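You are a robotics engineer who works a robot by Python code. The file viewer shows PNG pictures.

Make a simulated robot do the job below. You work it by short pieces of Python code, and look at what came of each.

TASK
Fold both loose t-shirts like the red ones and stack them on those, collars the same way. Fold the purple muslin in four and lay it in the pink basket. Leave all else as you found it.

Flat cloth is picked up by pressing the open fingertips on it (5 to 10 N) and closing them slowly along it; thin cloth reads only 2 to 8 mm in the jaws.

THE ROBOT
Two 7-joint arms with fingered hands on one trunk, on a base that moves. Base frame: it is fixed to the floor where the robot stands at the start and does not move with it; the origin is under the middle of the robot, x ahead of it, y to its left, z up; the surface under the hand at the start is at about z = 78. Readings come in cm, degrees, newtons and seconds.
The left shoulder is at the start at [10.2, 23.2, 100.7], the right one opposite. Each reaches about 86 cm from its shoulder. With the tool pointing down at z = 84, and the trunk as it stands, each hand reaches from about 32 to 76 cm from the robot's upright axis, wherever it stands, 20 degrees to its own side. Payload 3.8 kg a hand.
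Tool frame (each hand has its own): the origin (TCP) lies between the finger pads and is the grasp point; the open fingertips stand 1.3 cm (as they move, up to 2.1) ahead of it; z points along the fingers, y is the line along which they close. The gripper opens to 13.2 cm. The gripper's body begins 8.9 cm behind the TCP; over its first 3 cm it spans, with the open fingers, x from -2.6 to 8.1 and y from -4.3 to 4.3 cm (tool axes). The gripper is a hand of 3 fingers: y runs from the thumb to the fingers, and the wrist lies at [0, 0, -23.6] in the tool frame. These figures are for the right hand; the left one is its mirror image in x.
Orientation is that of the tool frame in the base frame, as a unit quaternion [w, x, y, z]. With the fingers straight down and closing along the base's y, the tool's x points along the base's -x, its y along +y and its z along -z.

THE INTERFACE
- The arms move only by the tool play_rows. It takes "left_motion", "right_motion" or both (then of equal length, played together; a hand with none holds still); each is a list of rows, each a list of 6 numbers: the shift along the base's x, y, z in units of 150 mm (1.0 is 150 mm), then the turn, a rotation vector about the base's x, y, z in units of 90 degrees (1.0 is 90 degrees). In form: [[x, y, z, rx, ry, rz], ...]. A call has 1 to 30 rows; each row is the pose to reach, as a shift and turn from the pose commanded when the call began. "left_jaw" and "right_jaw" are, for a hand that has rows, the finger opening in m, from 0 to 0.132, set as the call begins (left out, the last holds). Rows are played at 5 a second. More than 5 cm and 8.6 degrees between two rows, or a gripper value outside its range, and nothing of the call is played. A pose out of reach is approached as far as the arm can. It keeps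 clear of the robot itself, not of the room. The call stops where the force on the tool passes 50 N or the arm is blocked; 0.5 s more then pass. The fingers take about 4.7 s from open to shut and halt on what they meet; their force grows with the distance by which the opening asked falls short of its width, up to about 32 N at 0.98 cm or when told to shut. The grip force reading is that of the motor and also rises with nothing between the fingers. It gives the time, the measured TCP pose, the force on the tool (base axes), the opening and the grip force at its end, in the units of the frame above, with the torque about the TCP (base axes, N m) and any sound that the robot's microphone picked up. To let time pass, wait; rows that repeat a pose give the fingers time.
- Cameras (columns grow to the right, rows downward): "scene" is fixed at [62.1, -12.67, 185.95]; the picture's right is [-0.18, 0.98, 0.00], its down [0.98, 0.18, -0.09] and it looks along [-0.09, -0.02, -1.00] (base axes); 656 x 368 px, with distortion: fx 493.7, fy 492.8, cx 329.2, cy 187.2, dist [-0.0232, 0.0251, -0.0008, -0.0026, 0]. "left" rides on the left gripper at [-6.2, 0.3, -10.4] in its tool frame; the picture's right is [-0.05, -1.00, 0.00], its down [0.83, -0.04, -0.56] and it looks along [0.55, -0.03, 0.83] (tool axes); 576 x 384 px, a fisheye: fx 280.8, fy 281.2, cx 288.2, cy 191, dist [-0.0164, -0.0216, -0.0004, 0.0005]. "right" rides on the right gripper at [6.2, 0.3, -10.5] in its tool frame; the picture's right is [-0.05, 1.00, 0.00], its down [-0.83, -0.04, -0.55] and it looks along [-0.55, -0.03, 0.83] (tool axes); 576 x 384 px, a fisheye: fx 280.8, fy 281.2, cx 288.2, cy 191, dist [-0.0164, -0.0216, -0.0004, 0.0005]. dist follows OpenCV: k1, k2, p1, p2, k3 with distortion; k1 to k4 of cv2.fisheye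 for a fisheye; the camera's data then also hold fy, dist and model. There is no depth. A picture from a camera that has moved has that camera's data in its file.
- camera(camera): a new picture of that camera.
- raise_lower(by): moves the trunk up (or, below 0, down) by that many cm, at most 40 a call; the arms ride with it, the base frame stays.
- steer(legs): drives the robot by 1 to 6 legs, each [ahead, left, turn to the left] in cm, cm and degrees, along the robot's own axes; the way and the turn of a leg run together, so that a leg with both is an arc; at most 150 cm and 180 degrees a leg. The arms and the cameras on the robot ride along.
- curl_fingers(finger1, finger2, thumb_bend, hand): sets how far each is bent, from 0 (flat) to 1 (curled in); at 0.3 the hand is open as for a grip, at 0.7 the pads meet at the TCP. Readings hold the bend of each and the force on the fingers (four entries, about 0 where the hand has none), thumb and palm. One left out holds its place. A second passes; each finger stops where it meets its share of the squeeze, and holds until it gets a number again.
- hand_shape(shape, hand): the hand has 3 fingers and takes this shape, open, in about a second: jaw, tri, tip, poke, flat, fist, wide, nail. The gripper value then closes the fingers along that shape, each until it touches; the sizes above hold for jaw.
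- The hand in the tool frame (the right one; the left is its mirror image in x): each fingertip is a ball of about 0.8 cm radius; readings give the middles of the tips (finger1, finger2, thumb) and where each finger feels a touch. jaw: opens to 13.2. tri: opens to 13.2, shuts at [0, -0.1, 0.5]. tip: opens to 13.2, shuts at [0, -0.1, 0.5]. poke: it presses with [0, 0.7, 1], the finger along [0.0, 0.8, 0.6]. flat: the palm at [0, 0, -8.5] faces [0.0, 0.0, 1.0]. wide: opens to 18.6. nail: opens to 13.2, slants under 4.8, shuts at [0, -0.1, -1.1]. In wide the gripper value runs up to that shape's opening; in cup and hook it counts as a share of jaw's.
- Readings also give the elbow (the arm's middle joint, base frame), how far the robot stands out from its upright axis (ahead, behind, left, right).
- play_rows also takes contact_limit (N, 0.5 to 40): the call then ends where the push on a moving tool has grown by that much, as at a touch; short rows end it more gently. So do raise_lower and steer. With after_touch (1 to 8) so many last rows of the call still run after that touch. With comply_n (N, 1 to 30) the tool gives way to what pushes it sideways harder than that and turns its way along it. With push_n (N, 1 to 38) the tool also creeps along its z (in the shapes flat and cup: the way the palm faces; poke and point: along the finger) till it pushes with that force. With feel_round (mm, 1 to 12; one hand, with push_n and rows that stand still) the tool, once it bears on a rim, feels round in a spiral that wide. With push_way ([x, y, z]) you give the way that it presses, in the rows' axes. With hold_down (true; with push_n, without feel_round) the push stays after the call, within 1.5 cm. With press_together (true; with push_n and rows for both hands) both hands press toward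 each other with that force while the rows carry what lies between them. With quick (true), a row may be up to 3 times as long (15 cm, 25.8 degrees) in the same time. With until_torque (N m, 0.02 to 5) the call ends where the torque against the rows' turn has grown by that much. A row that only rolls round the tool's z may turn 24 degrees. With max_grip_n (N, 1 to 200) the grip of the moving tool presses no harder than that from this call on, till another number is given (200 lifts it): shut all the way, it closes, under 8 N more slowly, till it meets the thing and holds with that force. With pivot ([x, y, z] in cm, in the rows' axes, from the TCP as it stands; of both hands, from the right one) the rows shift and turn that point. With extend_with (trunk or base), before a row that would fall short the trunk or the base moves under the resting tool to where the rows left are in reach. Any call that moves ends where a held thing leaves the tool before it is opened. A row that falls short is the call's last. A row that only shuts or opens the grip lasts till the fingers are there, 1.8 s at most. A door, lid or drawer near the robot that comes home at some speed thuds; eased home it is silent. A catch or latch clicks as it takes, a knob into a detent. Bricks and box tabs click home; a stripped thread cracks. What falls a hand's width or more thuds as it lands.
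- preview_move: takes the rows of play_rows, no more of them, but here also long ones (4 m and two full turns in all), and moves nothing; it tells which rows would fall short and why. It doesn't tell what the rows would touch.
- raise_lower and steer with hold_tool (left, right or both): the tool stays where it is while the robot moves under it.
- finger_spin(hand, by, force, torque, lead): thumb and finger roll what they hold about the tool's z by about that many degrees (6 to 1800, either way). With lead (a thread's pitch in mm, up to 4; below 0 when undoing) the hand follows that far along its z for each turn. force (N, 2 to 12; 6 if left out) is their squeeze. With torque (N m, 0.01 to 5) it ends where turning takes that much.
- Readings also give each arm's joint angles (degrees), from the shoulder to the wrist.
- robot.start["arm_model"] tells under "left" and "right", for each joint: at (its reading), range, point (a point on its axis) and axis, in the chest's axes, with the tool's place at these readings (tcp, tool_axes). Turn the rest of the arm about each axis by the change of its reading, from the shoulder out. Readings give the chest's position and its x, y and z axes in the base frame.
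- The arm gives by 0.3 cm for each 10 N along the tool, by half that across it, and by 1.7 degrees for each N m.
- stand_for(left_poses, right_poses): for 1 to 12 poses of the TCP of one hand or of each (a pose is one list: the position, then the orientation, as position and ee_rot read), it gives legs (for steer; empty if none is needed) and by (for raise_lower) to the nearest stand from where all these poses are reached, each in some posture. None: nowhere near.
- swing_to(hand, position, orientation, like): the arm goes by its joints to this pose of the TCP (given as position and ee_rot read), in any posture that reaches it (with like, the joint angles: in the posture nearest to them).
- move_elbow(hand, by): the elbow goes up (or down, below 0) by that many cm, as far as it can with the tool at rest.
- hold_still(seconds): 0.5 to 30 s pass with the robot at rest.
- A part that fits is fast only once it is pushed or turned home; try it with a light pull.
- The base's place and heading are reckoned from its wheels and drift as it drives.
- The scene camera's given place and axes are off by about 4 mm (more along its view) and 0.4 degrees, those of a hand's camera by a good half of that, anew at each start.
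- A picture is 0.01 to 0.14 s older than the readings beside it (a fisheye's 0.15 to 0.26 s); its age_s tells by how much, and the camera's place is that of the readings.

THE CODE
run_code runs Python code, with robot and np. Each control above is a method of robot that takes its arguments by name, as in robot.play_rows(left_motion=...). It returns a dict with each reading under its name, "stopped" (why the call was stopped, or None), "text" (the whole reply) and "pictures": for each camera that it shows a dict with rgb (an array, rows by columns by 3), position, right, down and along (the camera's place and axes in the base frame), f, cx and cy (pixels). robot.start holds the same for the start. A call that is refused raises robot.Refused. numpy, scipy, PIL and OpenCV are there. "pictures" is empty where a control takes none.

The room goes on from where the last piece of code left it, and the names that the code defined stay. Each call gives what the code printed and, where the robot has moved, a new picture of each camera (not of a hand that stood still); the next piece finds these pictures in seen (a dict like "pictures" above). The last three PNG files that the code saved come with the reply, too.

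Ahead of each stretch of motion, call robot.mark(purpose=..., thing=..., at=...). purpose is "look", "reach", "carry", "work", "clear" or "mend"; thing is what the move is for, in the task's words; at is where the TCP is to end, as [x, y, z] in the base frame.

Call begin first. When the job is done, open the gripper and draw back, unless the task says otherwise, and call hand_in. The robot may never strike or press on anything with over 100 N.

Request:
begin()

```text
The code runs in /workdir/runs/start0.
time_s: 0.0
left_position: [41.2, 15.87, 95.58]
left_ee_rot: [0.0, -0.003, 1.0, 0.002]
left_wrist_force: [0.0, 0.0, 0.0]
left_ft_torque: [0.0, 0.0, 0.0]
left_opening: 13.19
left_gripper_force: 0.1
left_shape: jaw
left_bend: [0.3, 0.3, 0.3]
left_finger forces: [0.0, 0.0, 0.0, 0.1, 0.0, 0.1]
left_fingertips: [[-1.19, 7.47, 0.54], [1.23, 7.46, 0.52], [-0.03, -7.52, 0.43]]
left_joint angles: [142.6, 76.3, -76.0, 118.6, -60.0, 97.9, -13.4]
left_elbow: [31.71, 43.6, 113.71]
right_position: [38.16, -21.55, 94.9]
right_ee_rot: [-0.003, -0.002, 1.0, -0.003]
right_wrist_force: [0.0, 0.0, 0.0]
right_ft_torque: [0.0, 0.0, 0.0]
right_opening: 13.19
right_gripper_force: 0.0
right_shape: jaw
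right_bend: [0.3, 0.3, 0.3]
right_finger forces: [0.1, 0.1, 0.0, 0.0, 0.1, 0.0]
right_fingertips: [[1.19, 7.4, 0.54], [-1.16, 7.42, 0.55], [-0.04, -7.43, 0.37]]
right_joint angles: [145.3, 88.8, -79.5, 126.5, 122.1, -97.8, -19.0]
right_elbow: [26.39, -48.31, 113.19]
trunk travel left (down, up): [-29.3, 18.8]
robot x, y, heading: [-0.03, -0.23, 0.1]
stands out: [50.0, 29.0, 50.0, 55.0]
chest position: [5.62, 0.01, 99.59]
chest axes: [[0.8396, 0.0, -0.5433], [0.0, 1.0, 0.0], [0.5433, 0.0, 0.8396]]
at 0 s; pictures: scene, right, left
```

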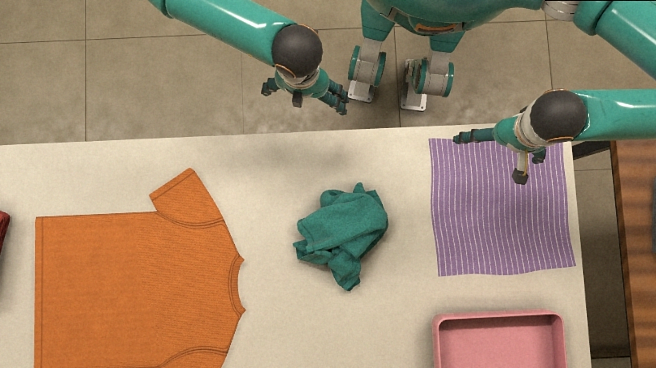

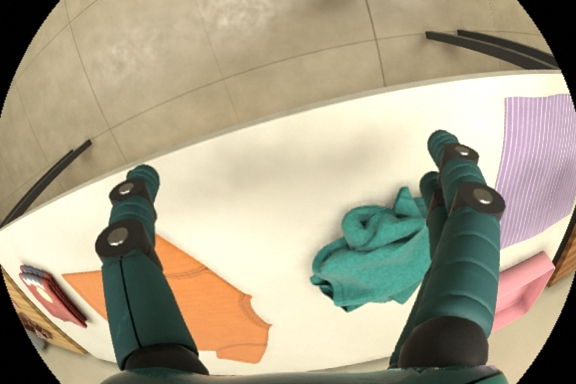

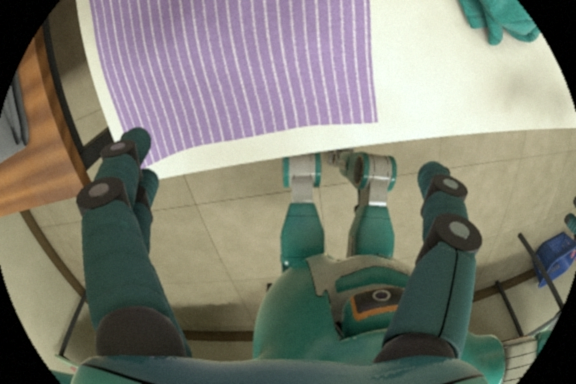

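```python
import numpy as np, cv2
from PIL import Image
print(robot.start.keys())
P=robot.start['pictures']
for k,v in P.items():
    print(k,{a:(b if a!='rgb' else b.shape) for a,b in v.items()})
    im=Image.fromarray(v['rgb']); im.resize((im.width*3,im.height*3),Image.LANCZOS).save(f'{k}_big.png')
print(robot.start['arm_model'])
print(robot.start['text'])
```

```text
dict_keys(['stopped', 'text', 'time_s', 'left_position', 'left_ee_rot', 'left_wrist_force', 'left_ft_torque', 'left_opening', 'left_gripper_force', 'left_shape', 'left_bend', 'left_finger forces', 'left_fingertips', 'left_joint angles', 'left_elbow', 'right_position', 'right_ee_rot', 'right_wrist_force', 'right_ft_torque', 'right_opening', 'right_gripper_force', 'right_shape', 'right_bend', 'right_finger forces', 'right_fingertips', 'right_joint angles', 'right_elbow', 'trunk travel left (down, up)', 'robot x, y, heading', 'stands out', 'chest position', 'chest axes', 'pictures', 'arm_model'])
scene {'position': array([ 62.1 , -12.67, 185.95]), 'right': array([-0.1784,  0.984 ,  0.    ]), 'down': array([ 0.9801,  0.1777, -0.0888]), 'along': array([-0.0874, -0.0158, -0.996 ]), 'f': 493.7, 'cx': 329.2, 'cy': 187.2, 'fy': 492.8, 'dist': array([-0.0232,  0.0251, -0.0008, -0.0026,  0.    ]), 'model': 'radial', 'age_s': 0.014, 'rgb': (368, 656, 3)}
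right {'position': array([ 32.01, -21.13, 105.38]), 'right': array([ 0.0494,  0.9988, -0.007 ]), 'down': array([ 0.8337, -0.0374,  0.5511]), 'along': array([ 0.5502, -0.033 , -0.8344]), 'f': 280.8, 'cx': 288.2, 'cy': 191.0, 'fy': 281.2, 'dist': array([-0.0164, -0.0216, -0.0004,  0.0005]), 'model': 'fisheye', 'age_s': 0.227, 'rgb': (384, 576, 3)}
left {'position': array([ 47.41,  16.21, 105.98]), 'right': array([ 0.0591, -0.9982, -0.0037]), 'down': array([-0.8301, -0.0512,  0.5552]), 'along': array([-0.5544, -0.0298, -0.8317]), 'f': 280.8, 'cx': 288.2, 'cy': 191.0, 'fy': 281.2, 'dist': array([-0.0164, -0.0216, -0.0004,  0.0005]), 'model': 'fisheye', 'age_s': 0.238, 'rgb': (384, 576, 3)}
{'left': {'at': [142.64, 76.28, -76.01, 118.57, -60.03, 97.91, -13.38], 'range': [[-66.0, 170.0], [-23.0, 147.0], [-147.0, 147.0], [2.0, 144.0], [-164.0, 164.0], [-115.0, 115.0], [-172.0, 172.0]], 'point': [[2.0, 17.39, 0.0], [3.24, 23.21, 3.5], [6.25, 29.97, 9.72], [14.22, 43.63, 26.1], [16.67, 35.27, 30.95], [19.22, 15.79, 35.82], [22.2, 15.81, 31.21]], 'axis': [[0.0, -0.9553, -0.2955], [-0.7948, -0.1793, 0.5798], [-0.3118, -0.699, -0.6436], [0.8971, 0.0067, -0.4418], [-0.1259, 0.9623, -0.241], [0.8151, 0.2388, 0.5279], [-0.5428, -0.0038, 0.8398]], 'slides': [False, False, False, False, False, False, False], 'tcp': [32.04, 15.88, 15.98], 'tool_axes': [[-0.8398, -0.0077, -0.5428], [-0.0085, 1.0, -0.001], [0.5428, 0.0038, -0.8398]]}, 'right': {'at': [145.29, 88.82, -79.5, 126.54, 122.09, -97.76, -18.98], 'range': [[-66.0, 170.0], [-23.0, 147.0], [-147.0, 147.0], [2.0, 144.0], [-164.0, 164.0], [-115.0, 115.0], [-172.0, 172.0]], 'point': [[2.0, -17.39, 0.0], [3.16, -23.19, 3.55], [4.9, -31.22, 8.66], [10.08, -48.32, 22.76], [13.08, -40.38, 27.99], [17.12, -21.38, 33.67], [20.08, -21.42, 29.04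]], 'axis': [[0.0, -0.9553, 0.2955], [0.822, -0.1683, -0.544], [0.1794, -0.8302, 0.5279], [-0.9067, 0.0686, 0.4161], [0.1998, 0.9388, 0.2806], [0.7964, -0.3224, 0.5117], [0.5386, -0.0067, -0.8425]], 'slides': [False, False, False, False, False, False, False], 'tcp': [29.85, -21.54, 13.76], 'tool_axes': [[-0.8425, -0.0029, -0.5386], [0.0012, 1.0, -0.0072], [0.5386, -0.0067, -0.8425]]}}
time_s: 0.0
left_position: [41.2, 15.87, 95.58]
left_ee_rot: [0.0, -0.003, 1.0, 0.002]
left_wrist_force: [0.0, 0.0, 0.0]
left_ft_torque: [0.0, 0.0, 0.0]
left_opening: 13.19
left_gripper_force: 0.1
left_shape: jaw
left_bend: [0.3, 0.3, 0.3]
left_finger forces: [0.0, 0.0, 0.0, 0.1, 0.0, 0.1]
left_fingertips: [[-1.19, 7.47, 0.54], [1.23, 7.46, 0.52], [-0.03, -7.52, 0.43]]
left_joint angles: [142.6, 76.3, -76.0, 118.6, -60.0, 97.9, -13.4]
left_elbow: [31.71, 43.6, 113.71]
right_position: [38.16, -21.55, 94.9]
right_ee_rot: [-0.003, -0.002, 1.0, -0.003]
right_wrist_force: [0.0, 0.0, 0.0]
right_ft_torque: [0.0, 0.0, 0.0]
right_opening: 13.19
right_gripper_force: 0.0
right_shape: jaw
right_bend: [0.3, 0.3, 0.3]
right_finger forces: [0.1, 0.1, 0.0, 0.0, 0.1, 0.0]
right_fingertips: [[1.19, 7.4, 0.54], [-1.16, 7.42, 0.55], [-0.04, -7.43, 0.37]]
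right_joint angles: [145.3, 88.8, -79.5, 126.5, 122.1, -97.8, -19.0]
right_elbow: [26.39, -48.31, 113.19]
trunk travel left (down, up): [-29.3, 18.8]
robot x, y, heading: [-0.03, -0.23, 0.1]
stands out: [50.0, 29.0, 50.0, 55.0]
chest position: [5.62, 0.01, 99.59]
chest axes: [[0.8396, 0.0, -0.5433], [0.0, 1.0, 0.0], [0.5433, 0.0, 0.8396]]
at 0 s; pictures: scene_big.png, right_big.png, left_big.png
```

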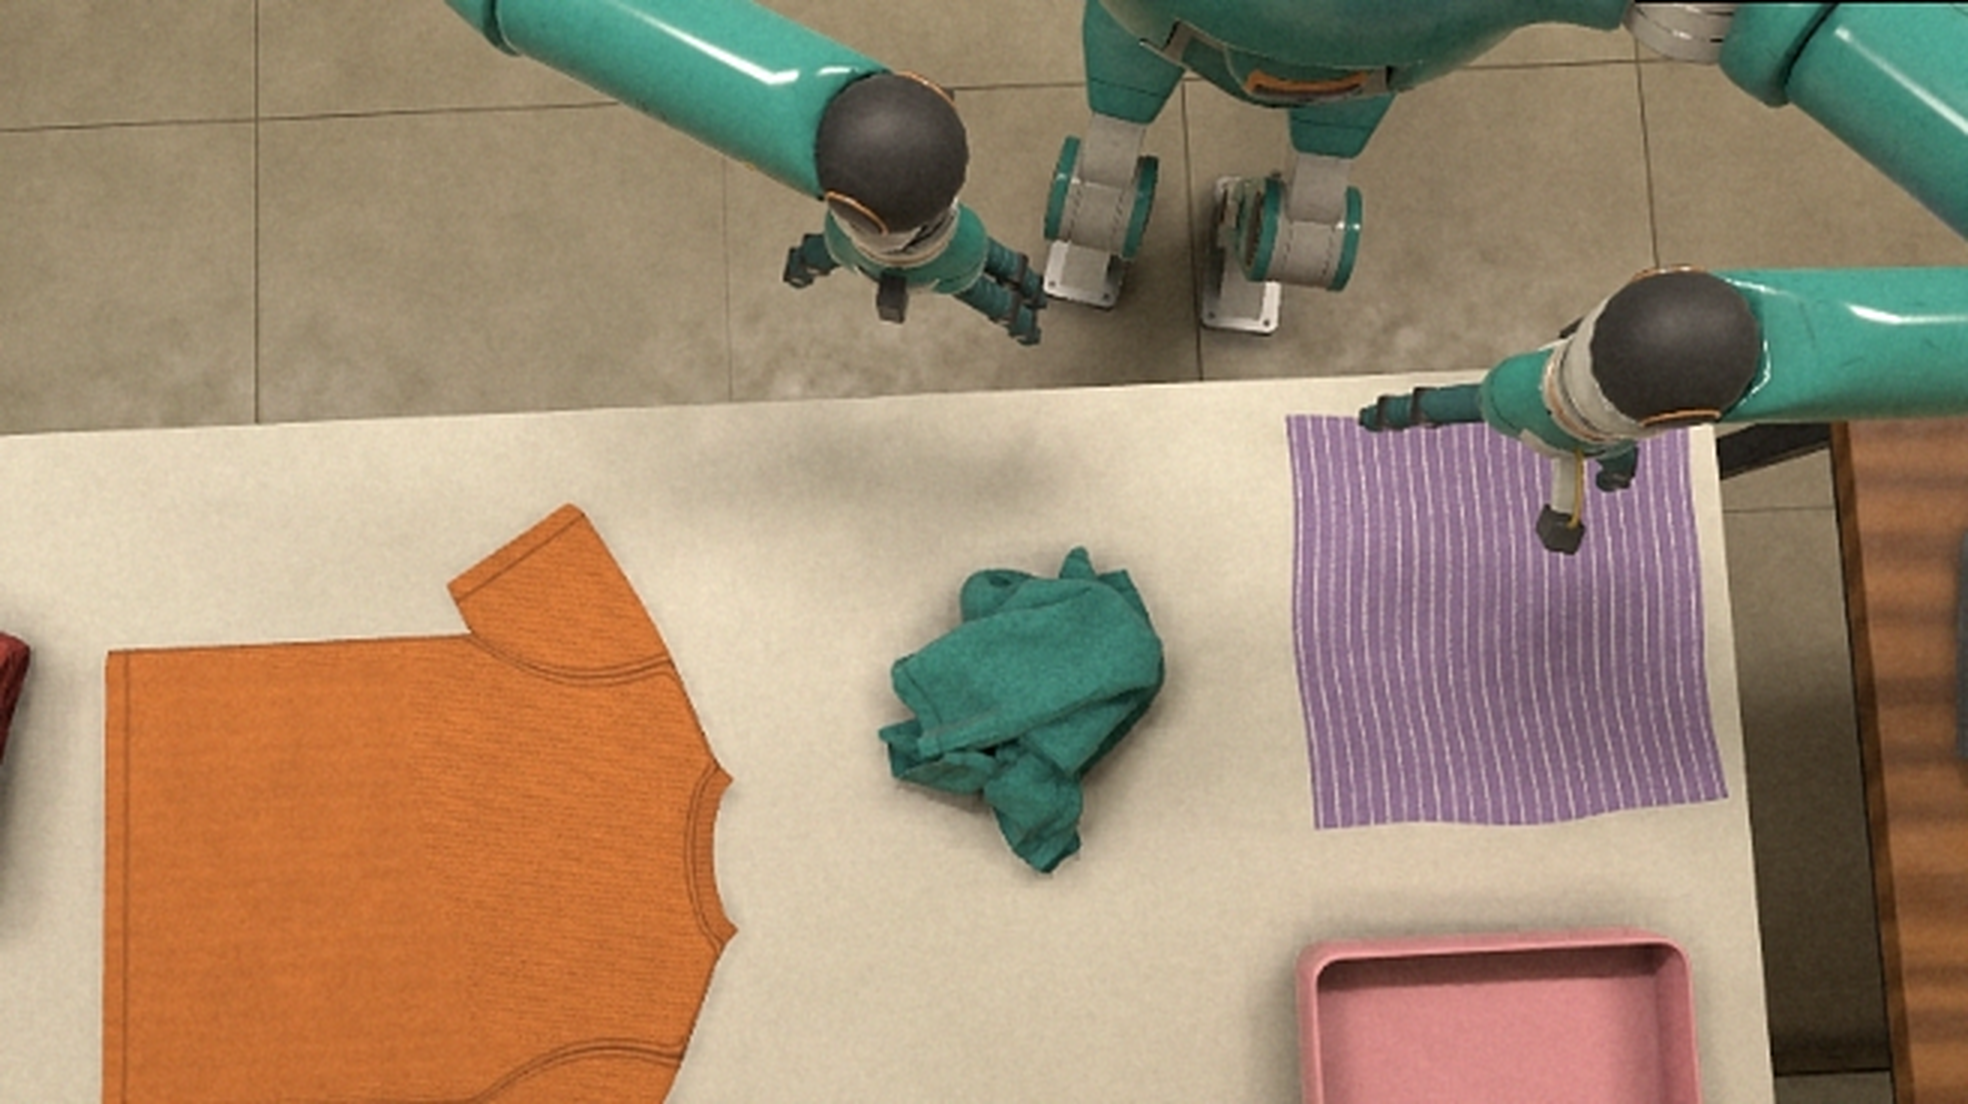

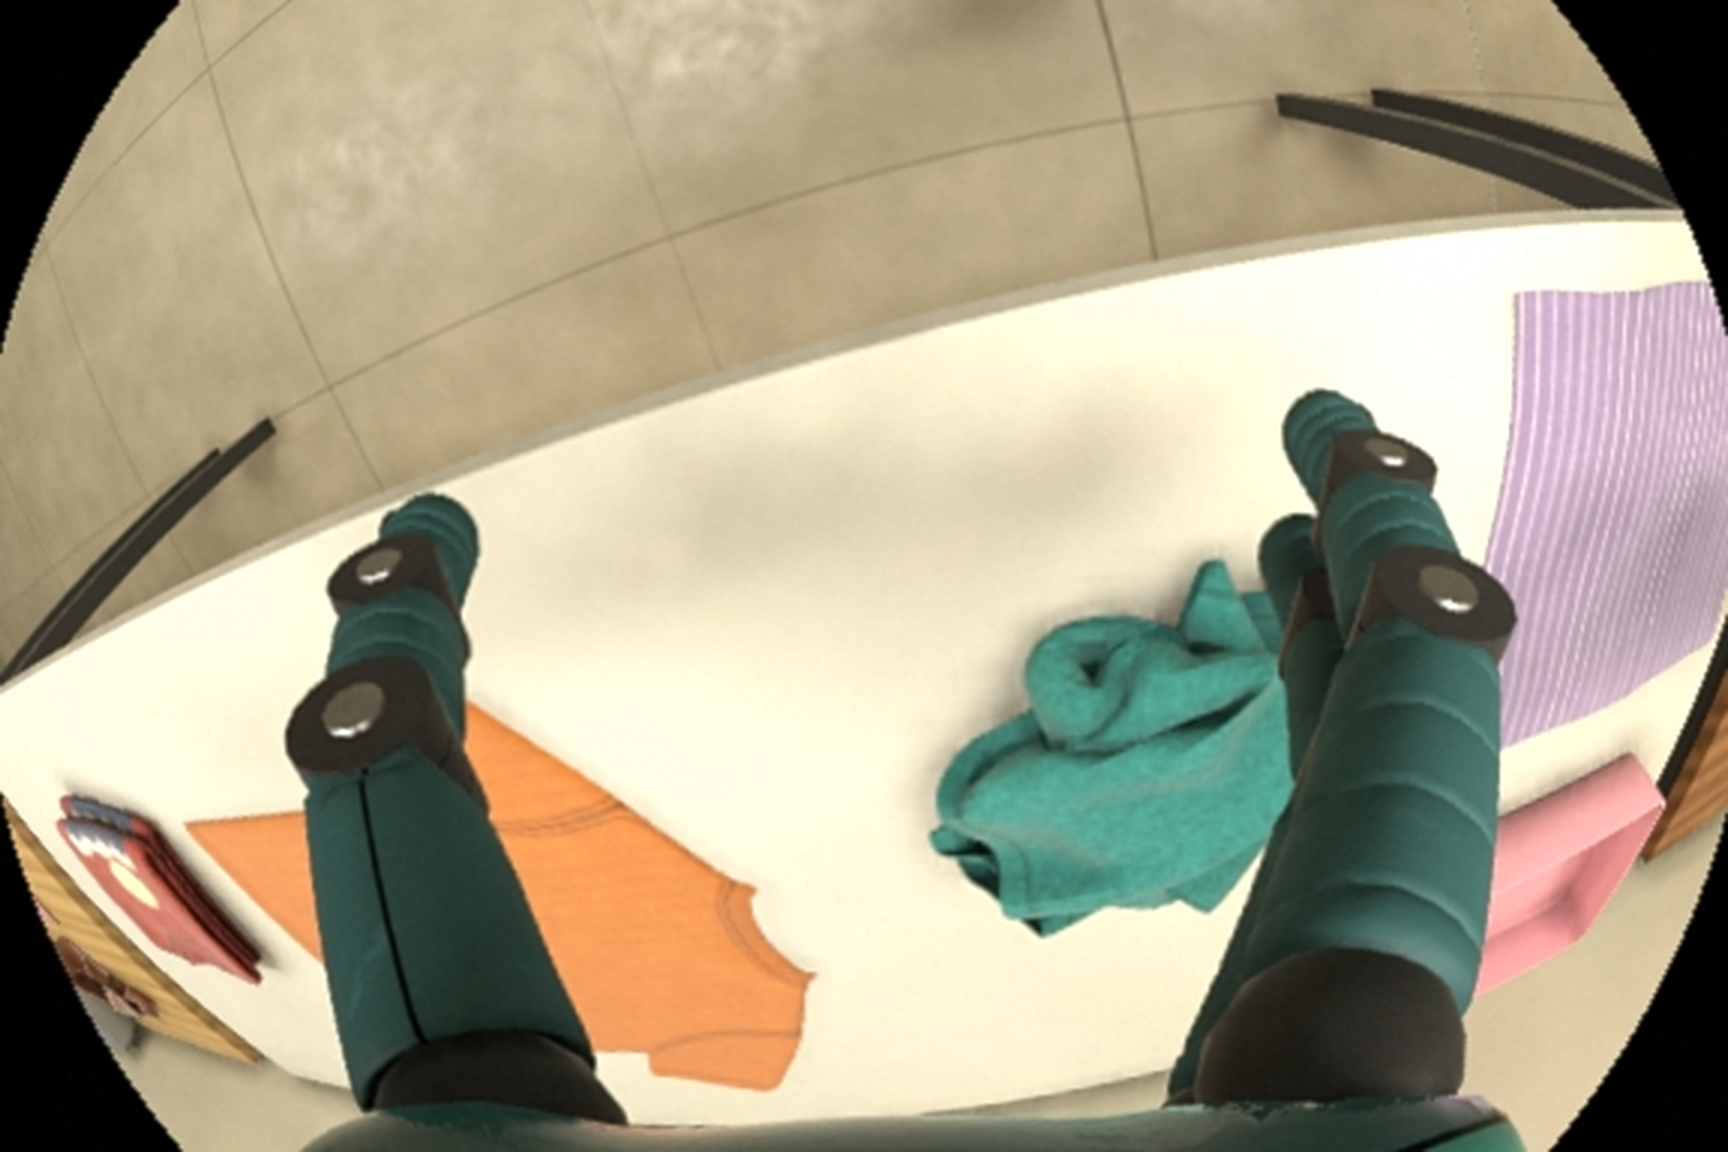

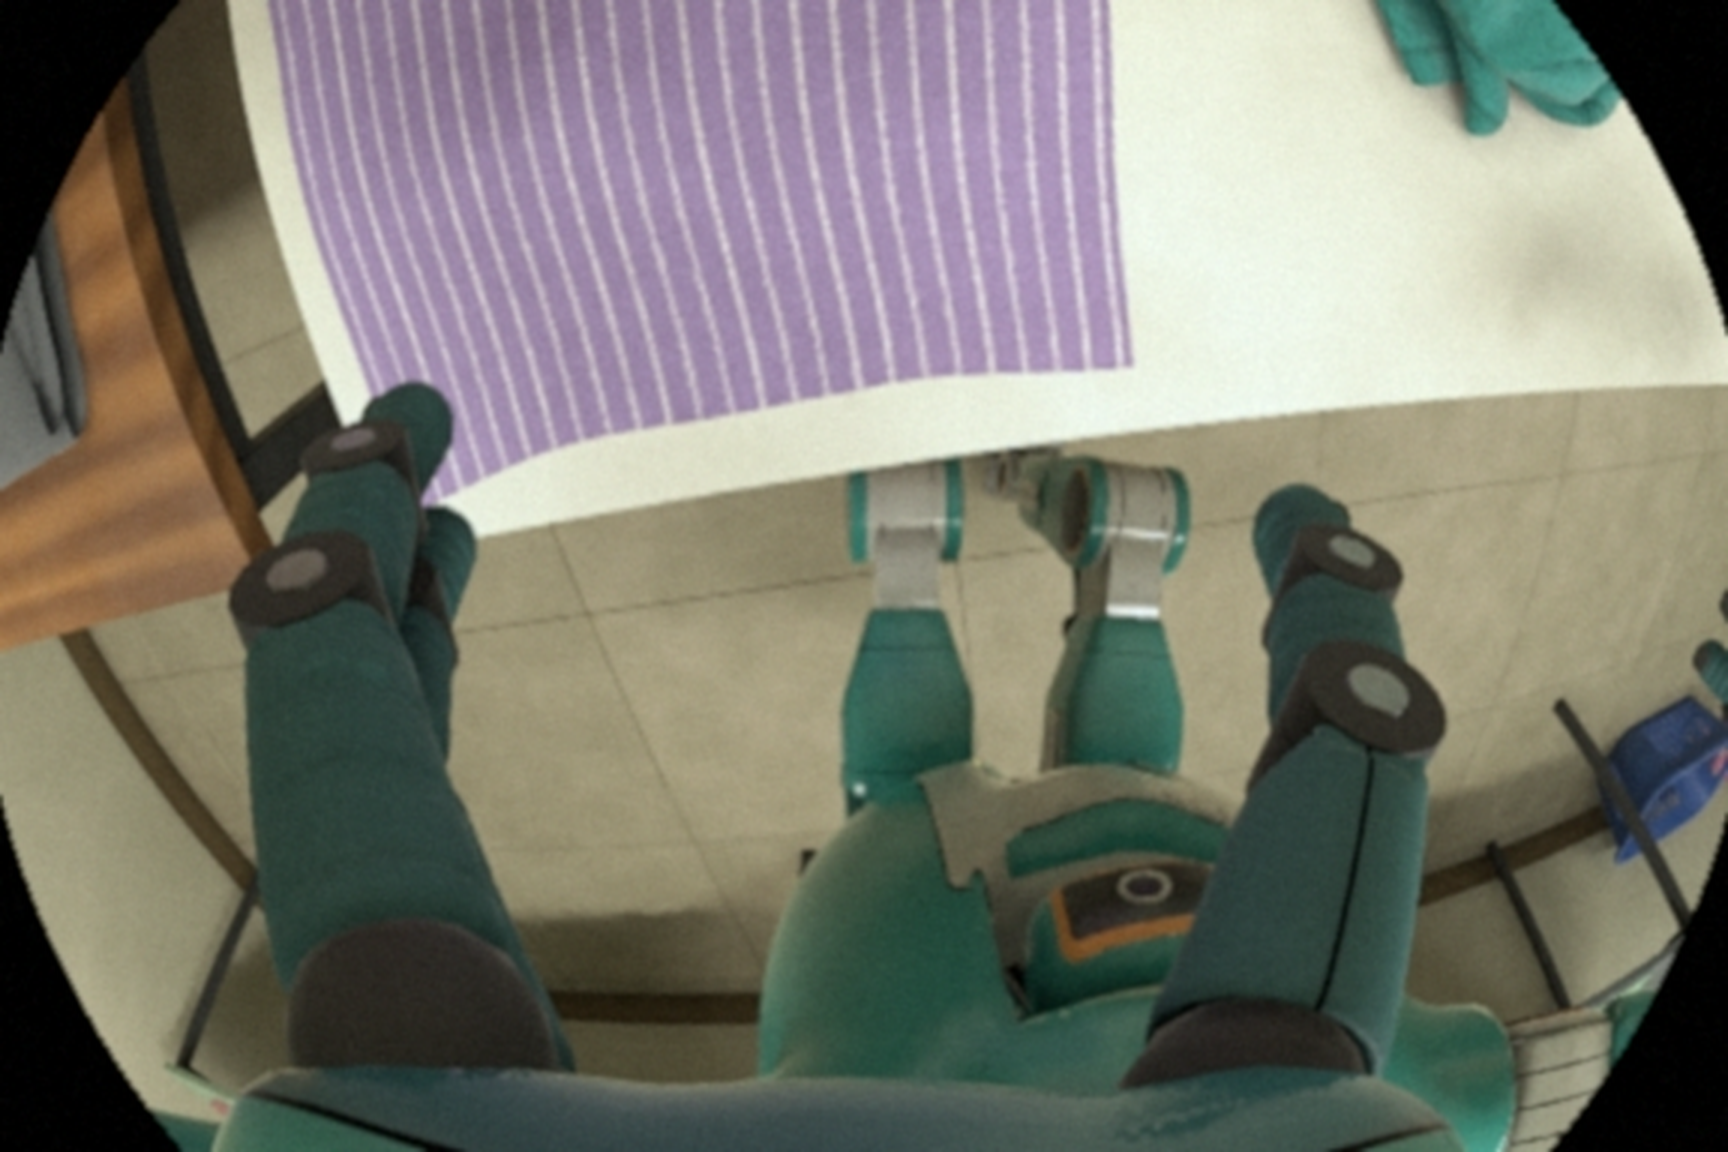

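```python
from scipy.spatial.transform import Rotation as Rot
from PIL import ImageDraw
ZT=78.0
def Kof(p): return np.array([[p['f'],0,p['cx']],[0,p['fy'],p['cy']],[0,0,1.]])
def Rof(p): return np.stack([p['right'],p['down'],p['along']],0)
def proj(p,X):
    X=np.asarray(X,float).reshape(-1,3)
    c=(X-p['position'])@Rof(p).T
    d=p['dist']
    if p['model']=='fisheye':
        r=np.hypot(c[:,0],c[:,1]); th=np.arctan2(r,c[:,2])
        td=th*(1+d[0]*th**2+d[1]*th**4+d[2]*th**6+d[3]*th**8)
        s=td/np.maximum(r,1e-9)
        u=np.stack([p['f']*c[:,0]*s+p['cx'],p['fy']*c[:,1]*s+p['cy']],1)
        u[th>1.35]=-1000
        return u
    x=c[:,0]/c[:,2]; y=c[:,1]/c[:,2]; r2=x*x+y*y
    k=1+d[0]*r2+d[1]*r2**2+d[4]*r2**3
    xd=x*k+2*d[2]*x*y+d[3]*(r2+2*x*x); yd=y*k+d[2]*(r2+2*y*y)+2*d[3]*x*y
    return np.stack([p['f']*xd+p['cx'],p['fy']*yd+p['cy']],1)
def ray(p,u,v):
    d=p['dist']
    if p['model']=='fisheye':
        x=(u-p['cx'])/p['f']; y=(v-p['cy'])/p['fy']; td=np.hypot(x,y); th=td
        for _ in range(50): th=td/(1+d[0]*th**2+d[1]*th**4+d[2]*th**6+d[3]*th**8)
        c=np.array([np.sin(th)*x/max(td,1e-9),np.sin(th)*y/max(td,1e-9),np.cos(th)])
    else:
        n=cv2.undistortPoints(np.array([[[u,v]]],float),Kof(p),np.array(d))[0,0]
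        c=np.array([n[0],n[1],1]); c/=np.linalg.norm(c)
    return Rof(p).T@c
def hit(p,u,v,z=None):
    z=ZT if z is None else z
    r=ray(p,u,v); t=(z-p['position'][2])/r[2]
    return p['position']+t*r
def tri(obs):
    A=np.zeros((3,3));b=np.zeros(3)
    for p,u,v in obs:
        r=ray(p,u,v);M=np.eye(3)-np.outer(r,r);A+=M;b+=M@p['position']
    return np.linalg.solve(A,b)
def ortho(p,x0,x1,y0,y1,z=None,s=10,name=None,grid=10,pts=None):
    # picture: columns = +y to the right, rows = +x downward (like the scene camera)
    z=ZT if z is None else z
    xs=np.arange(x0,x1,1/s); ys=np.arange(y0,y1,1/s)
    X,Y=np.meshgrid(xs,ys,indexing='ij')
    u=proj(p,np.stack([X.ravel(),Y.ravel(),np.full(X.size,z)],1)).astype(np.float32)
    im=cv2.remap(p['rgb'],u[:,0].reshape(X.shape),u[:,1].reshape(X.shape),cv2.INTER_CUBIC)
    im=Image.fromarray(im); dr=ImageDraw.Draw(im,'RGBA')
    if grid:
        for x in np.arange(np.ceil(x0/grid)*grid,x1,grid):
            dr.line([(0,(x-x0)*s),(im.width,(x-x0)*s)],fill=(0,0,255,70)); dr.text((2,(x-x0)*s),f'x{x:.0f}',fill=(0,0,255,255))
        for y in np.arange(np.ceil(y0/grid)*grid,y1,grid):
            dr.line([((y-y0)*s,0),((y-y0)*s,im.height)],fill=(0,0,255,70)); dr.text(((y-y0)*s+2,2),f'y{y:.0f}',fill=(0,0,255,255))
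    if pts is not None:
        for q in pts:
            a,b=(q[1]-y0)*s,(q[0]-x0)*s; dr.ellipse([a-3,b-3,a+3,b+3],outline=(255,0,0,255))
    if name: im.save(name)
    return im
def crop(p,u0,v0,u1,v1,k=4,name='crop.png'):
    im=Image.fromarray(p['rgb']).crop((u0,v0,u1,v1)); im=im.resize((im.width*k,im.height*k),Image.LANCZOS); im.save(name); return im
S0=P['scene']
ortho(S0,15,110,-100,60,name='o_scene.png')
ortho(P['right'],15,130,-130,60,s=8,name='o_right.png')
crop(P['right'],0,220,140,370,8,'c.png')
for n,(u,v) in dict(t1=(0,435/3),t2=(1400/3,374/3),t3=(1716/3,430/3),t4=(1773/3,1100/3),
   hem1=(107/3,652/3),hem2=(104/3,1100/3),pit=(470/3,634/3),cuffa=(448/3,585/3),cuffb=(575/3,503/3),sh=(672/3,660/3),n1=(733/3,778/3),n2=(738/3,931/3),sh2=(685/3,1050/3),pit2=(480/3,1100/3),
   m1=(1287/3,415/3),m2=(1688/3,430/3),m3=(1728/3,797/3),m4=(1316/3,829/3)).items(): print(n,hit(S0,u-.33,v-.33).round(1))
```

```text
t1 [ 56.3 -87.8  78. ]
t2 [33.3 13.2 78. ]
t3 [33.3 37.1 78. ]
t4 [80.7 47.8 78. ]
hem1 [ 70.6 -76.4  78. ]
hem2 [101.7 -69.3  78. ]
pit [ 64.5 -50.6  78. ]
cuffa [ 61.3 -53.   78. ]
cuffb [ 53.7 -45.   78. ]
sh [ 63.8 -35.8  78. ]
n1 [ 71.3 -29.8  78. ]
n2 [ 82.  -27.3  78. ]
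sh2 [ 90.9 -29.4  78. ]
pit2 [ 96.9 -43.   78. ]
m1 [37.9  5.4 78. ]
m2 [33.6 35.  78. ]
m3 [59.9 41.6 78. ]
m4 [67.5 12.4 78. ]
at 0 s; pictures: o_scene.png, o_right.png, c.png
```

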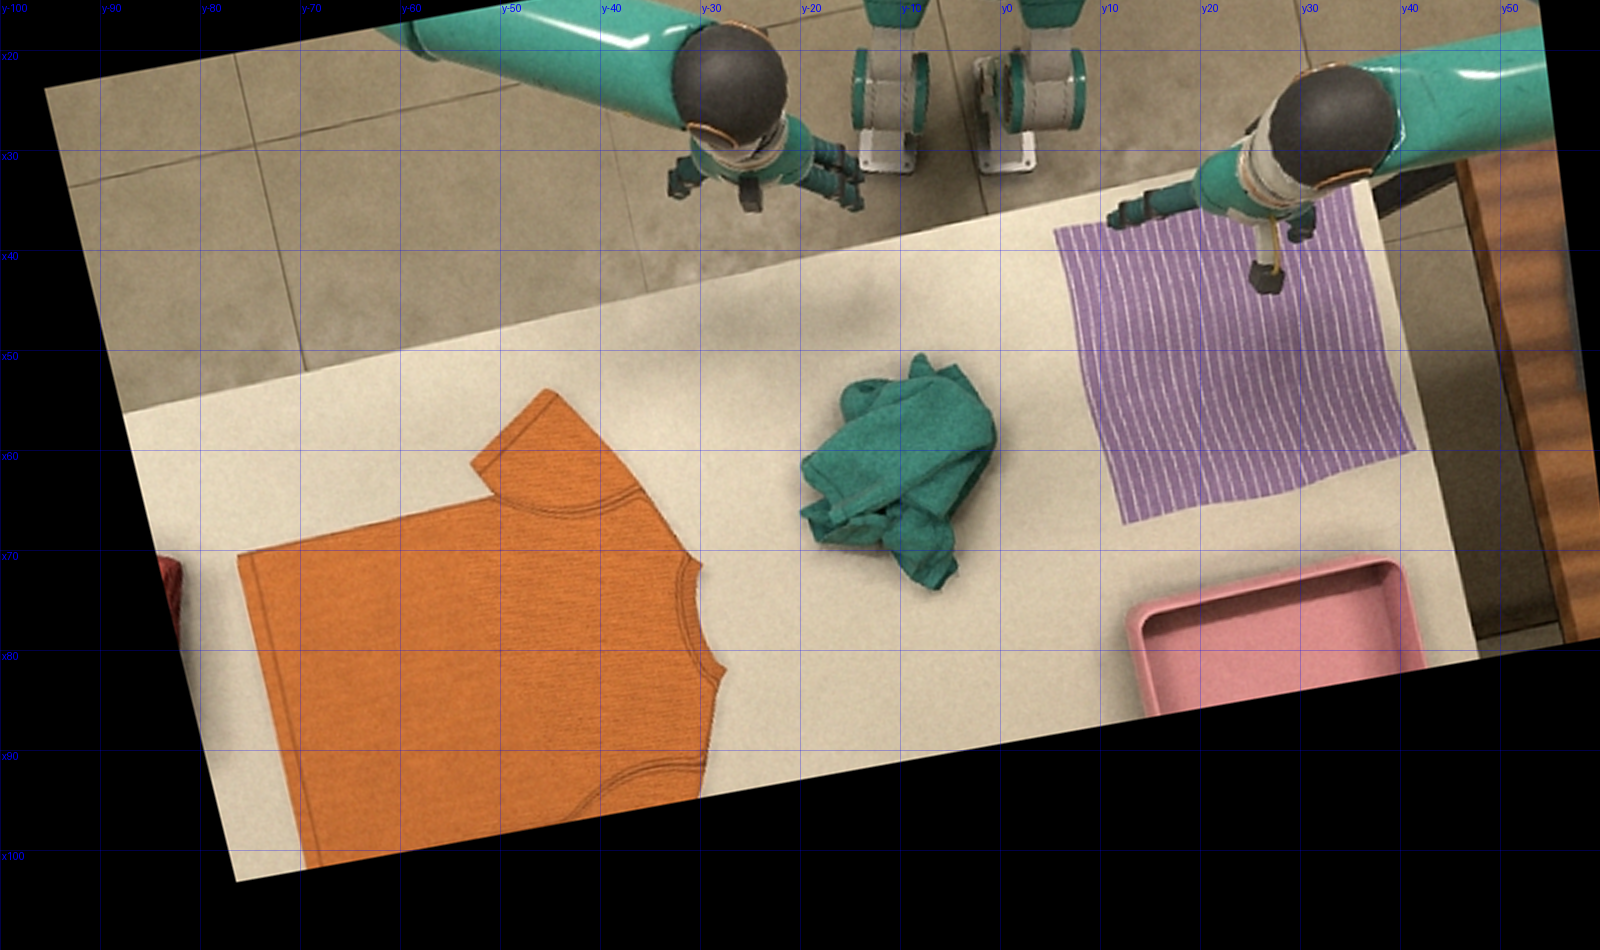

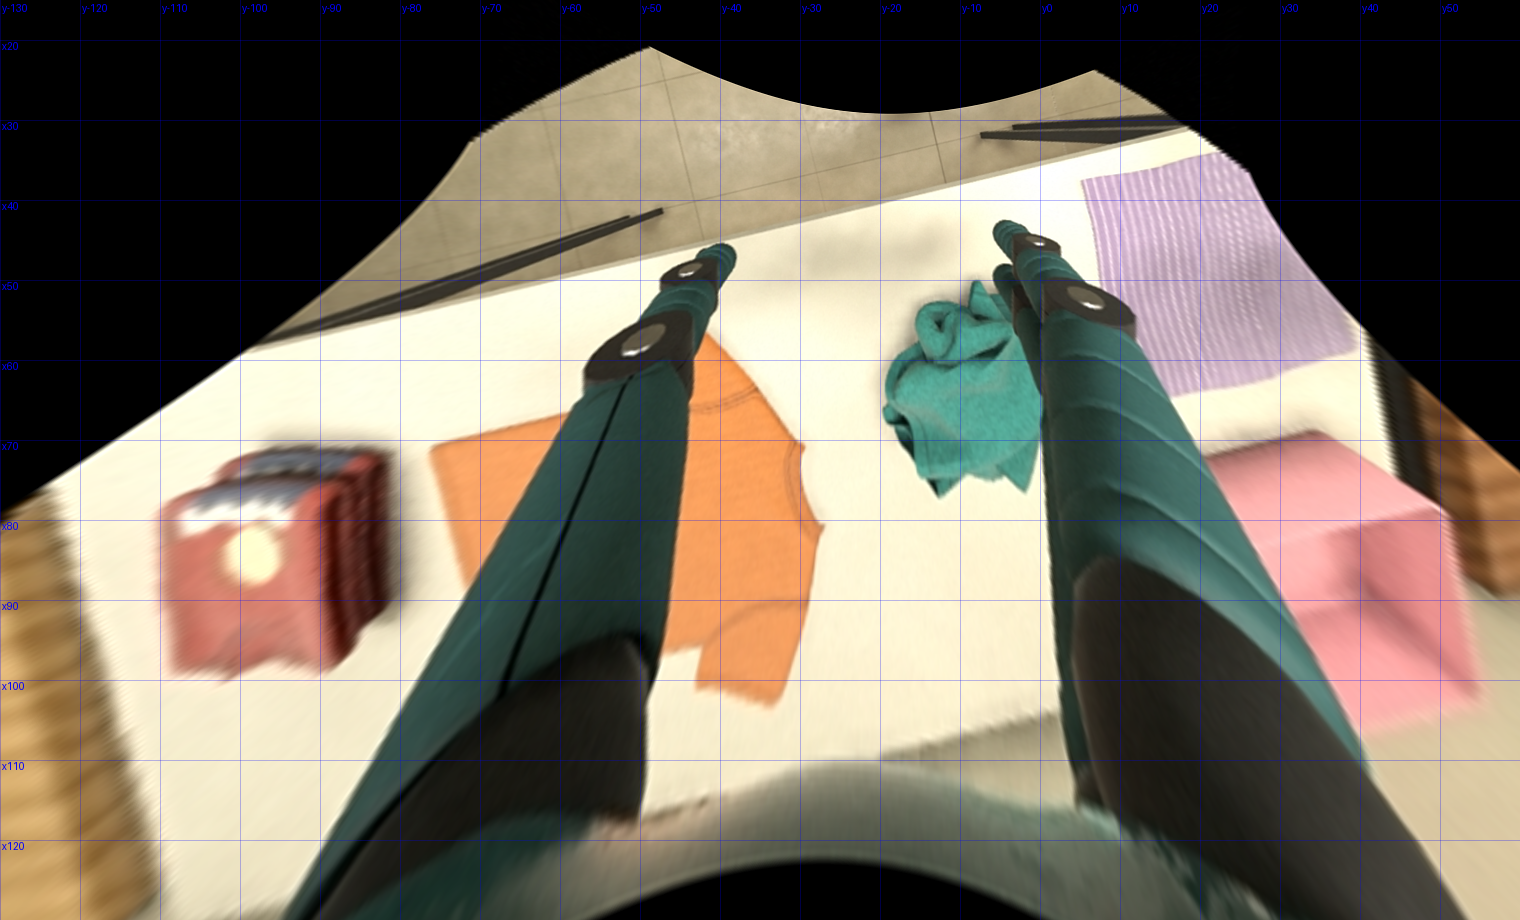

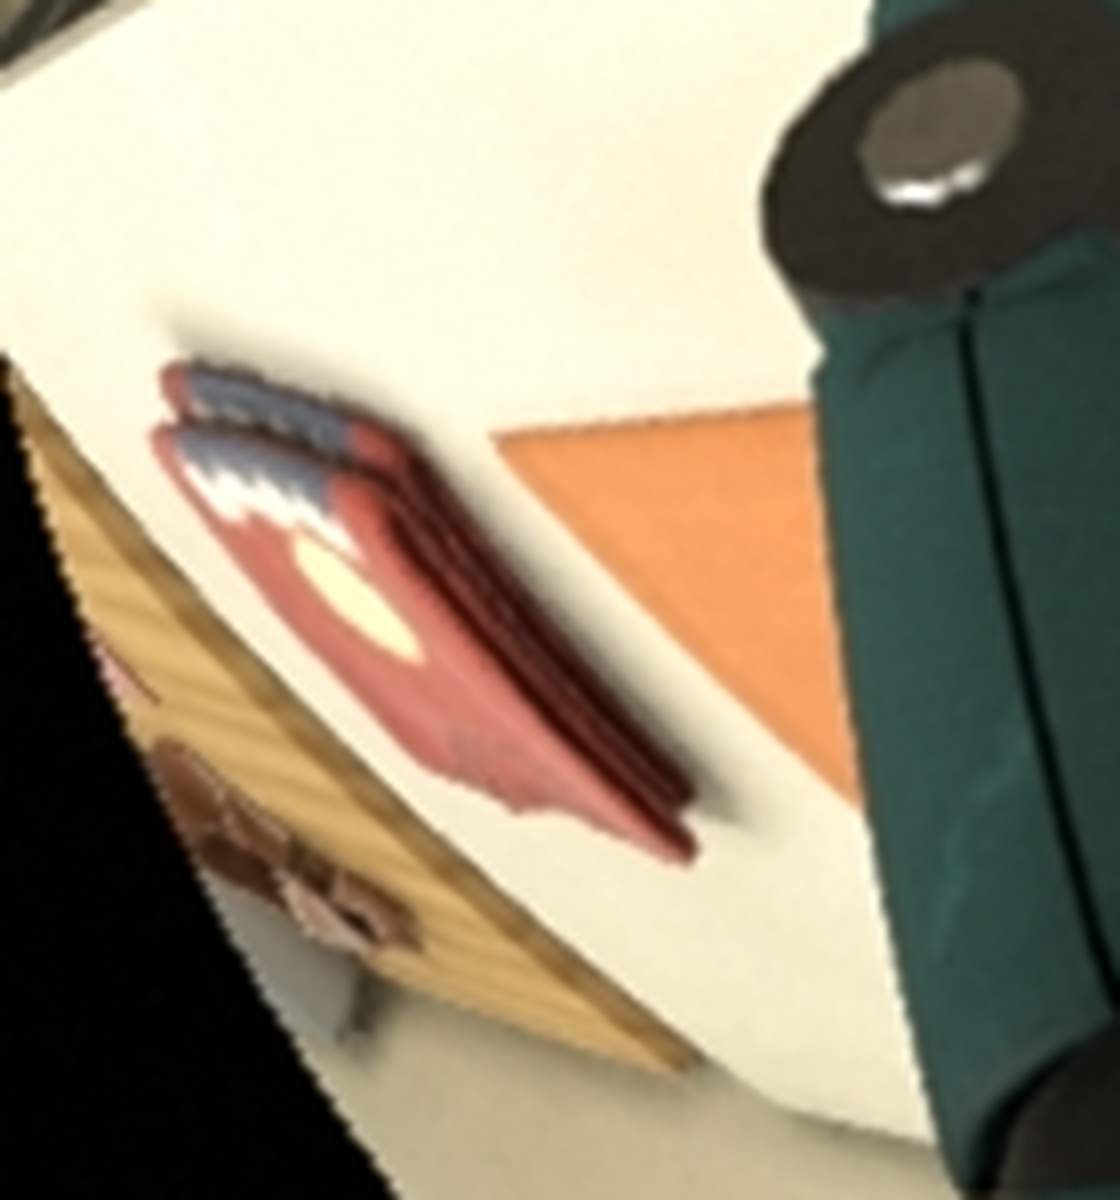

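```python
TH=np.radians(12.83)
RT=np.array([[np.cos(TH),-np.sin(TH),0],[np.sin(TH),np.cos(TH),0],[0,0,1]])  # table axes -> base
def T2B(q): return RT@np.asarray(q,float)
def B2T(q): return RT.T@np.asarray(q,float)
def camT(p):
    q=dict(p)
    for k in('position','right','down','along'): q[k]=B2T(p[k])
    return q
R0=np.diag([-1.,1,-1])
def ori(yaw=0,pitch=0,roll=0):
    # table frame. yaw about z; pitch>0: fingers point away from robot (+a); roll>0: fingers point to +b
    return (Rot.from_euler('x',roll,degrees=True)*Rot.from_euler('y',-pitch,degrees=True)*Rot.from_euler('z',yaw,degrees=True)).as_matrix()@R0
def quatB(Rt):
    q=Rot.from_matrix(RT@Rt).as_quat(); return [q[3],q[0],q[1],q[2]]
def poseB(p,Rt): return [float(x) for x in list(T2B(p))+quatB(Rt)]
L0=P['left']
print('belly sensor',tri([(S0,1310/3,85/3),(L0,1130/3,925/3)]).round(1))
print('left knee',tri([(S0,1310/3,240/3),(L0,905/3,500/3)]).round(1))
for far in (88,92.5):
  for pit in (0,15):
    r=robot.stand_for(left_poses=[poseB([44,-58,79],ori(0)),poseB([far,-58,79],ori(0,pit))],right_poses=[poseB([53,-88,79],ori(0)),poseB([84,-88,79],ori(0))])
    print(far,pit,r)
ortho(camT(S0),25,105,-100,40,name='o_scene.png')
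ortho(camT(P['right']),40,95,-135,-80,z=82.5,s=16,name='o_right.png',grid=5)
crop(S0,280,170,400,300,9,'c.png')
```

```text
belly sensor [16.2  2.2 86.2]
left knee [12.  10.9 41.5]
88 0 {'stopped': None, 'text': 'legs: [[37.5, -37.5, 0.0]]\nby: 10.0', 'legs': [[37.5, -37.5, 0.0]], 'by': 10.0, 'pictures': {}}
88 15 {'stopped': None, 'text': 'legs: [[37.5, -37.5, 0.0]]\nby: 10.0', 'legs': [[37.5, -37.5, 0.0]], 'by': 10.0, 'pictures': {}}
92.5 0 {'stopped': None, 'text': 'legs: None\nby: None', 'legs': None, 'by': None, 'pictures': {}}
92.5 15 {'stopped': None, 'text': 'legs: [[37.5, -37.5, 0.0]]\nby: 10.0', 'legs': [[37.5, -37.5, 0.0]], 'by': 10.0, 'pictures': {}}
at 0 s; pictures: scene, o_scene.png, o_right.png, c.png
```

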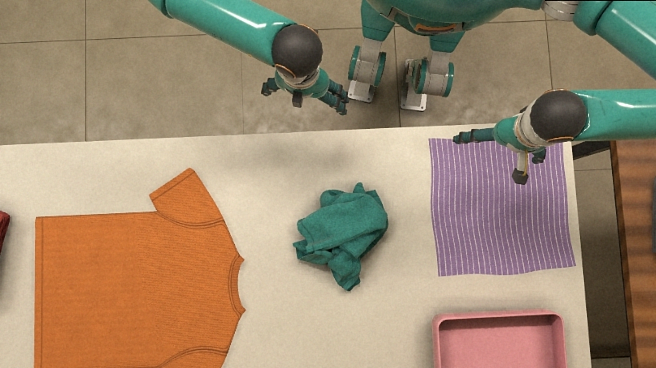

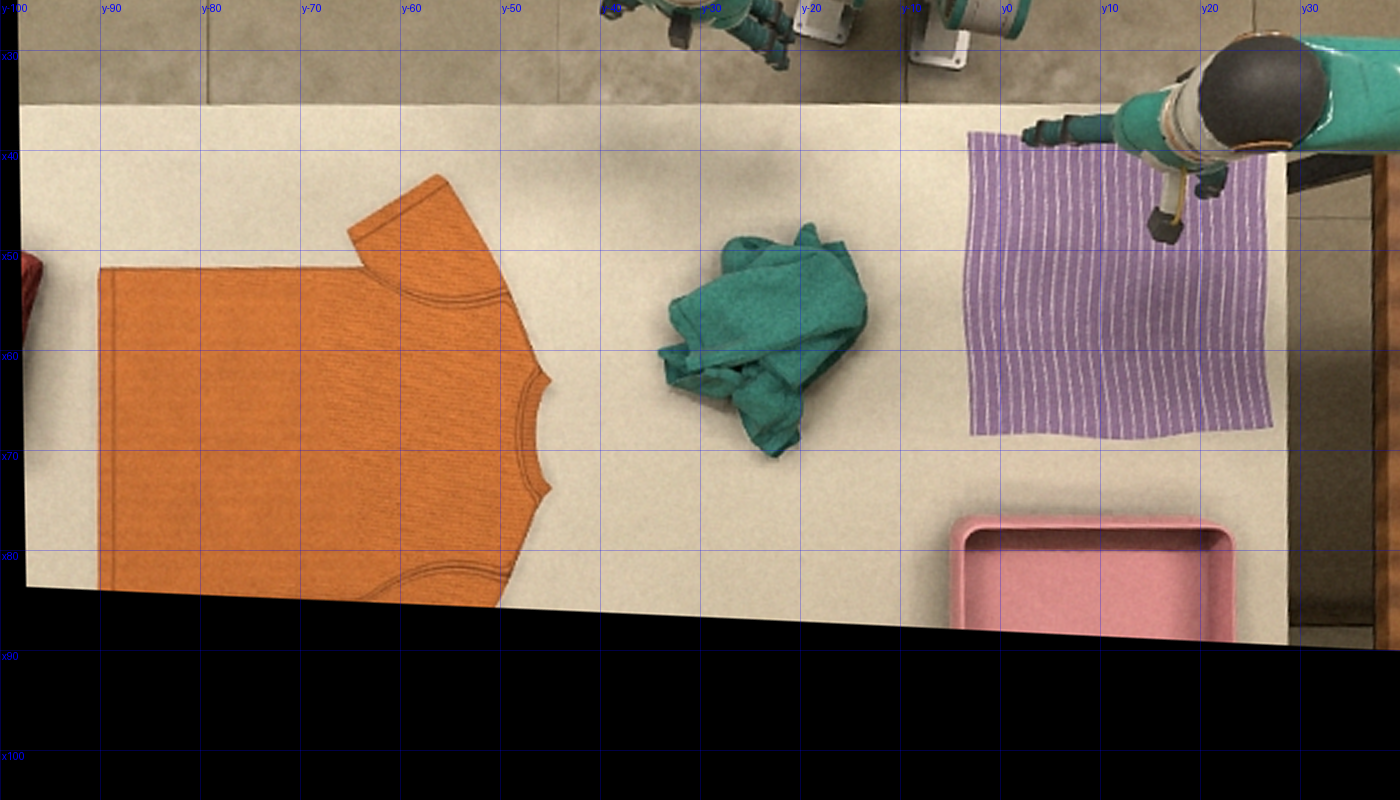

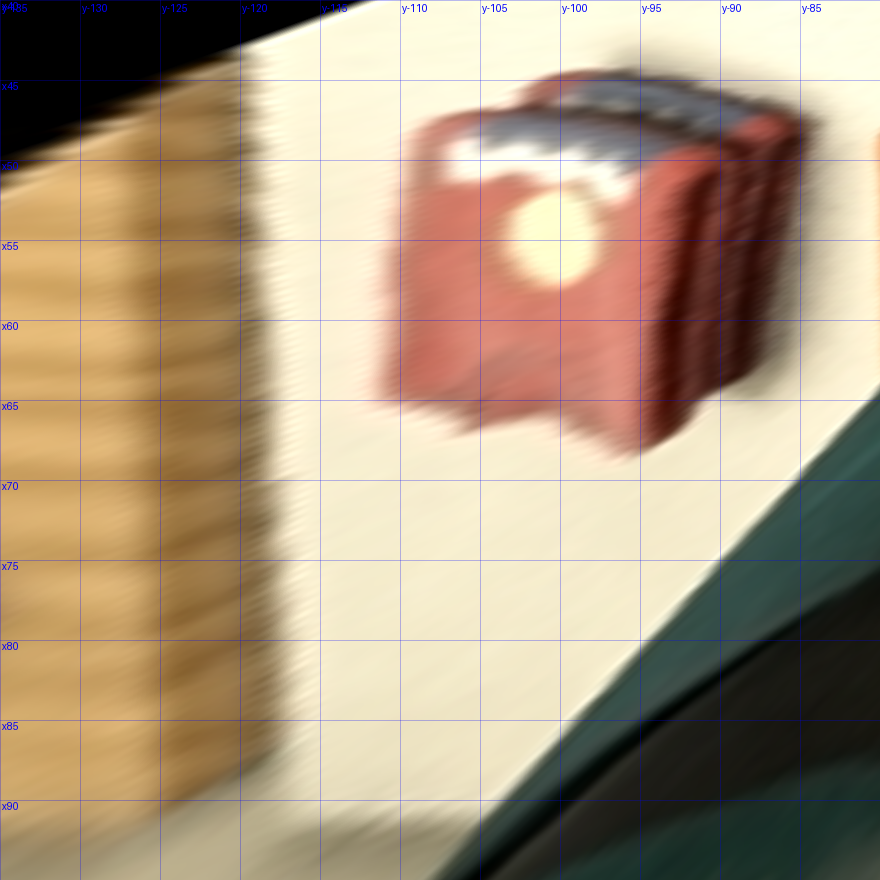

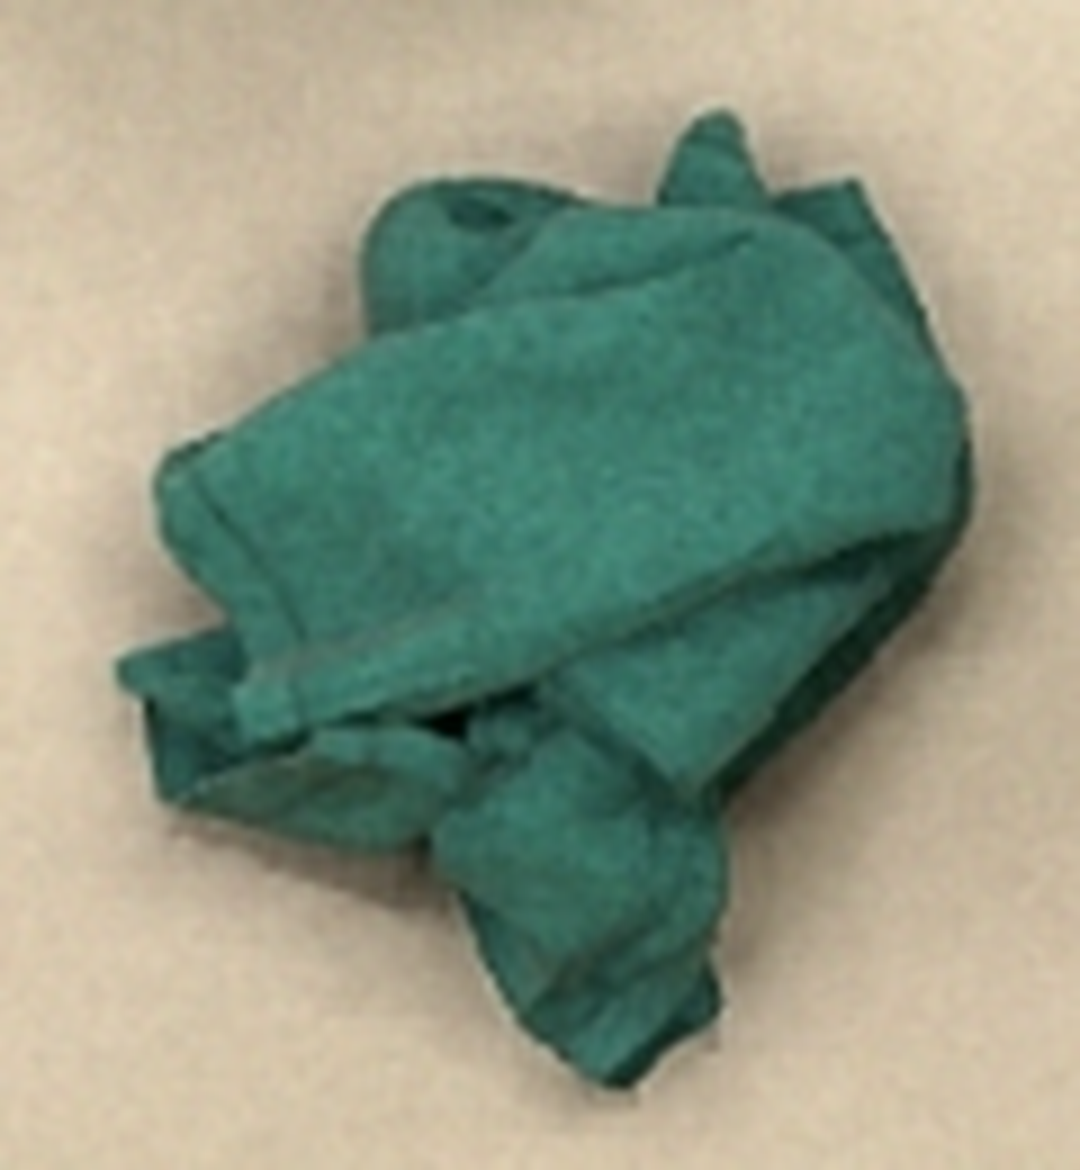

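```python
for n,(u,v) in dict(bag1=(1690,700),bag2=(1620,860),rod1=(1560,705),rod2=(1492,848),wall=(700,1000),wall2=(1500,855),rodL=(255,885)).items():
    print(n,B2T(hit(L0,u/3,v/3,0)).round(0))
R0p=P['right']
for n,(u,v) in dict(leg1=(270,425),leg2=(217,452),leg3=(1280,103),leg4=(1375,98)).items():
    print(n,B2T(hit(R0p,u/3,v/3,0)).round(0))
# arm model
AM=robot.start['arm_model']
def fk(hand,q):
    m=AM[hand]; Rm=np.eye(3); t=np.zeros(3); pts=[]
    for i in range(7):
        p=np.array(m['point'][i]); ax=np.array(m['axis'][i]); ax=ax/np.linalg.norm(ax)
        pts.append(Rm@p+t)
        Ri=Rot.from_rotvec(ax*np.radians(q[i]-m['at'][i])).as_matrix()
        t=t+Rm@(p-Ri@p); Rm=Rm@Ri
    return Rm@np.array(m['tcp'])+t, Rm@np.array(m['tool_axes']).T, np.array(pts)
C=np.array(robot.start['chest axes']).T; c0=np.array(robot.start['chest position'])
for h in('left','right'):
    p,Rm,_=fk(h,robot.start[h+'_joint angles']); print(C@p+c0,(C@Rm).round(2))
```

```text
bag1 [-107. -225.    0.]
bag2 [-196. -245.    0.]
rod1 [ -85. -143.    0.]
rod2 [-142. -145.    0.]
wall [-151.   85.    0.]
wall2 [-149. -151.    0.]
rodL [-103.  221.   -0.]
leg1 [  39. -134.    0.]
leg2 [  39. -150.    0.]
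leg3 [38. 24.  0.]
leg4 [38. 40.  0.]
[41.18041184 15.89663524 95.57660068] [[-1.   -0.01 -0.  ]
 [-0.01  1.    0.  ]
 [ 0.    0.   -1.  ]]
[ 38.16520022 -21.5349089   94.93926755] [[-1.   -0.   -0.01]
 [-0.    1.   -0.01]
 [ 0.01 -0.01 -1.  ]]
at 0 s; pictures: none, as the robot has not moved
```

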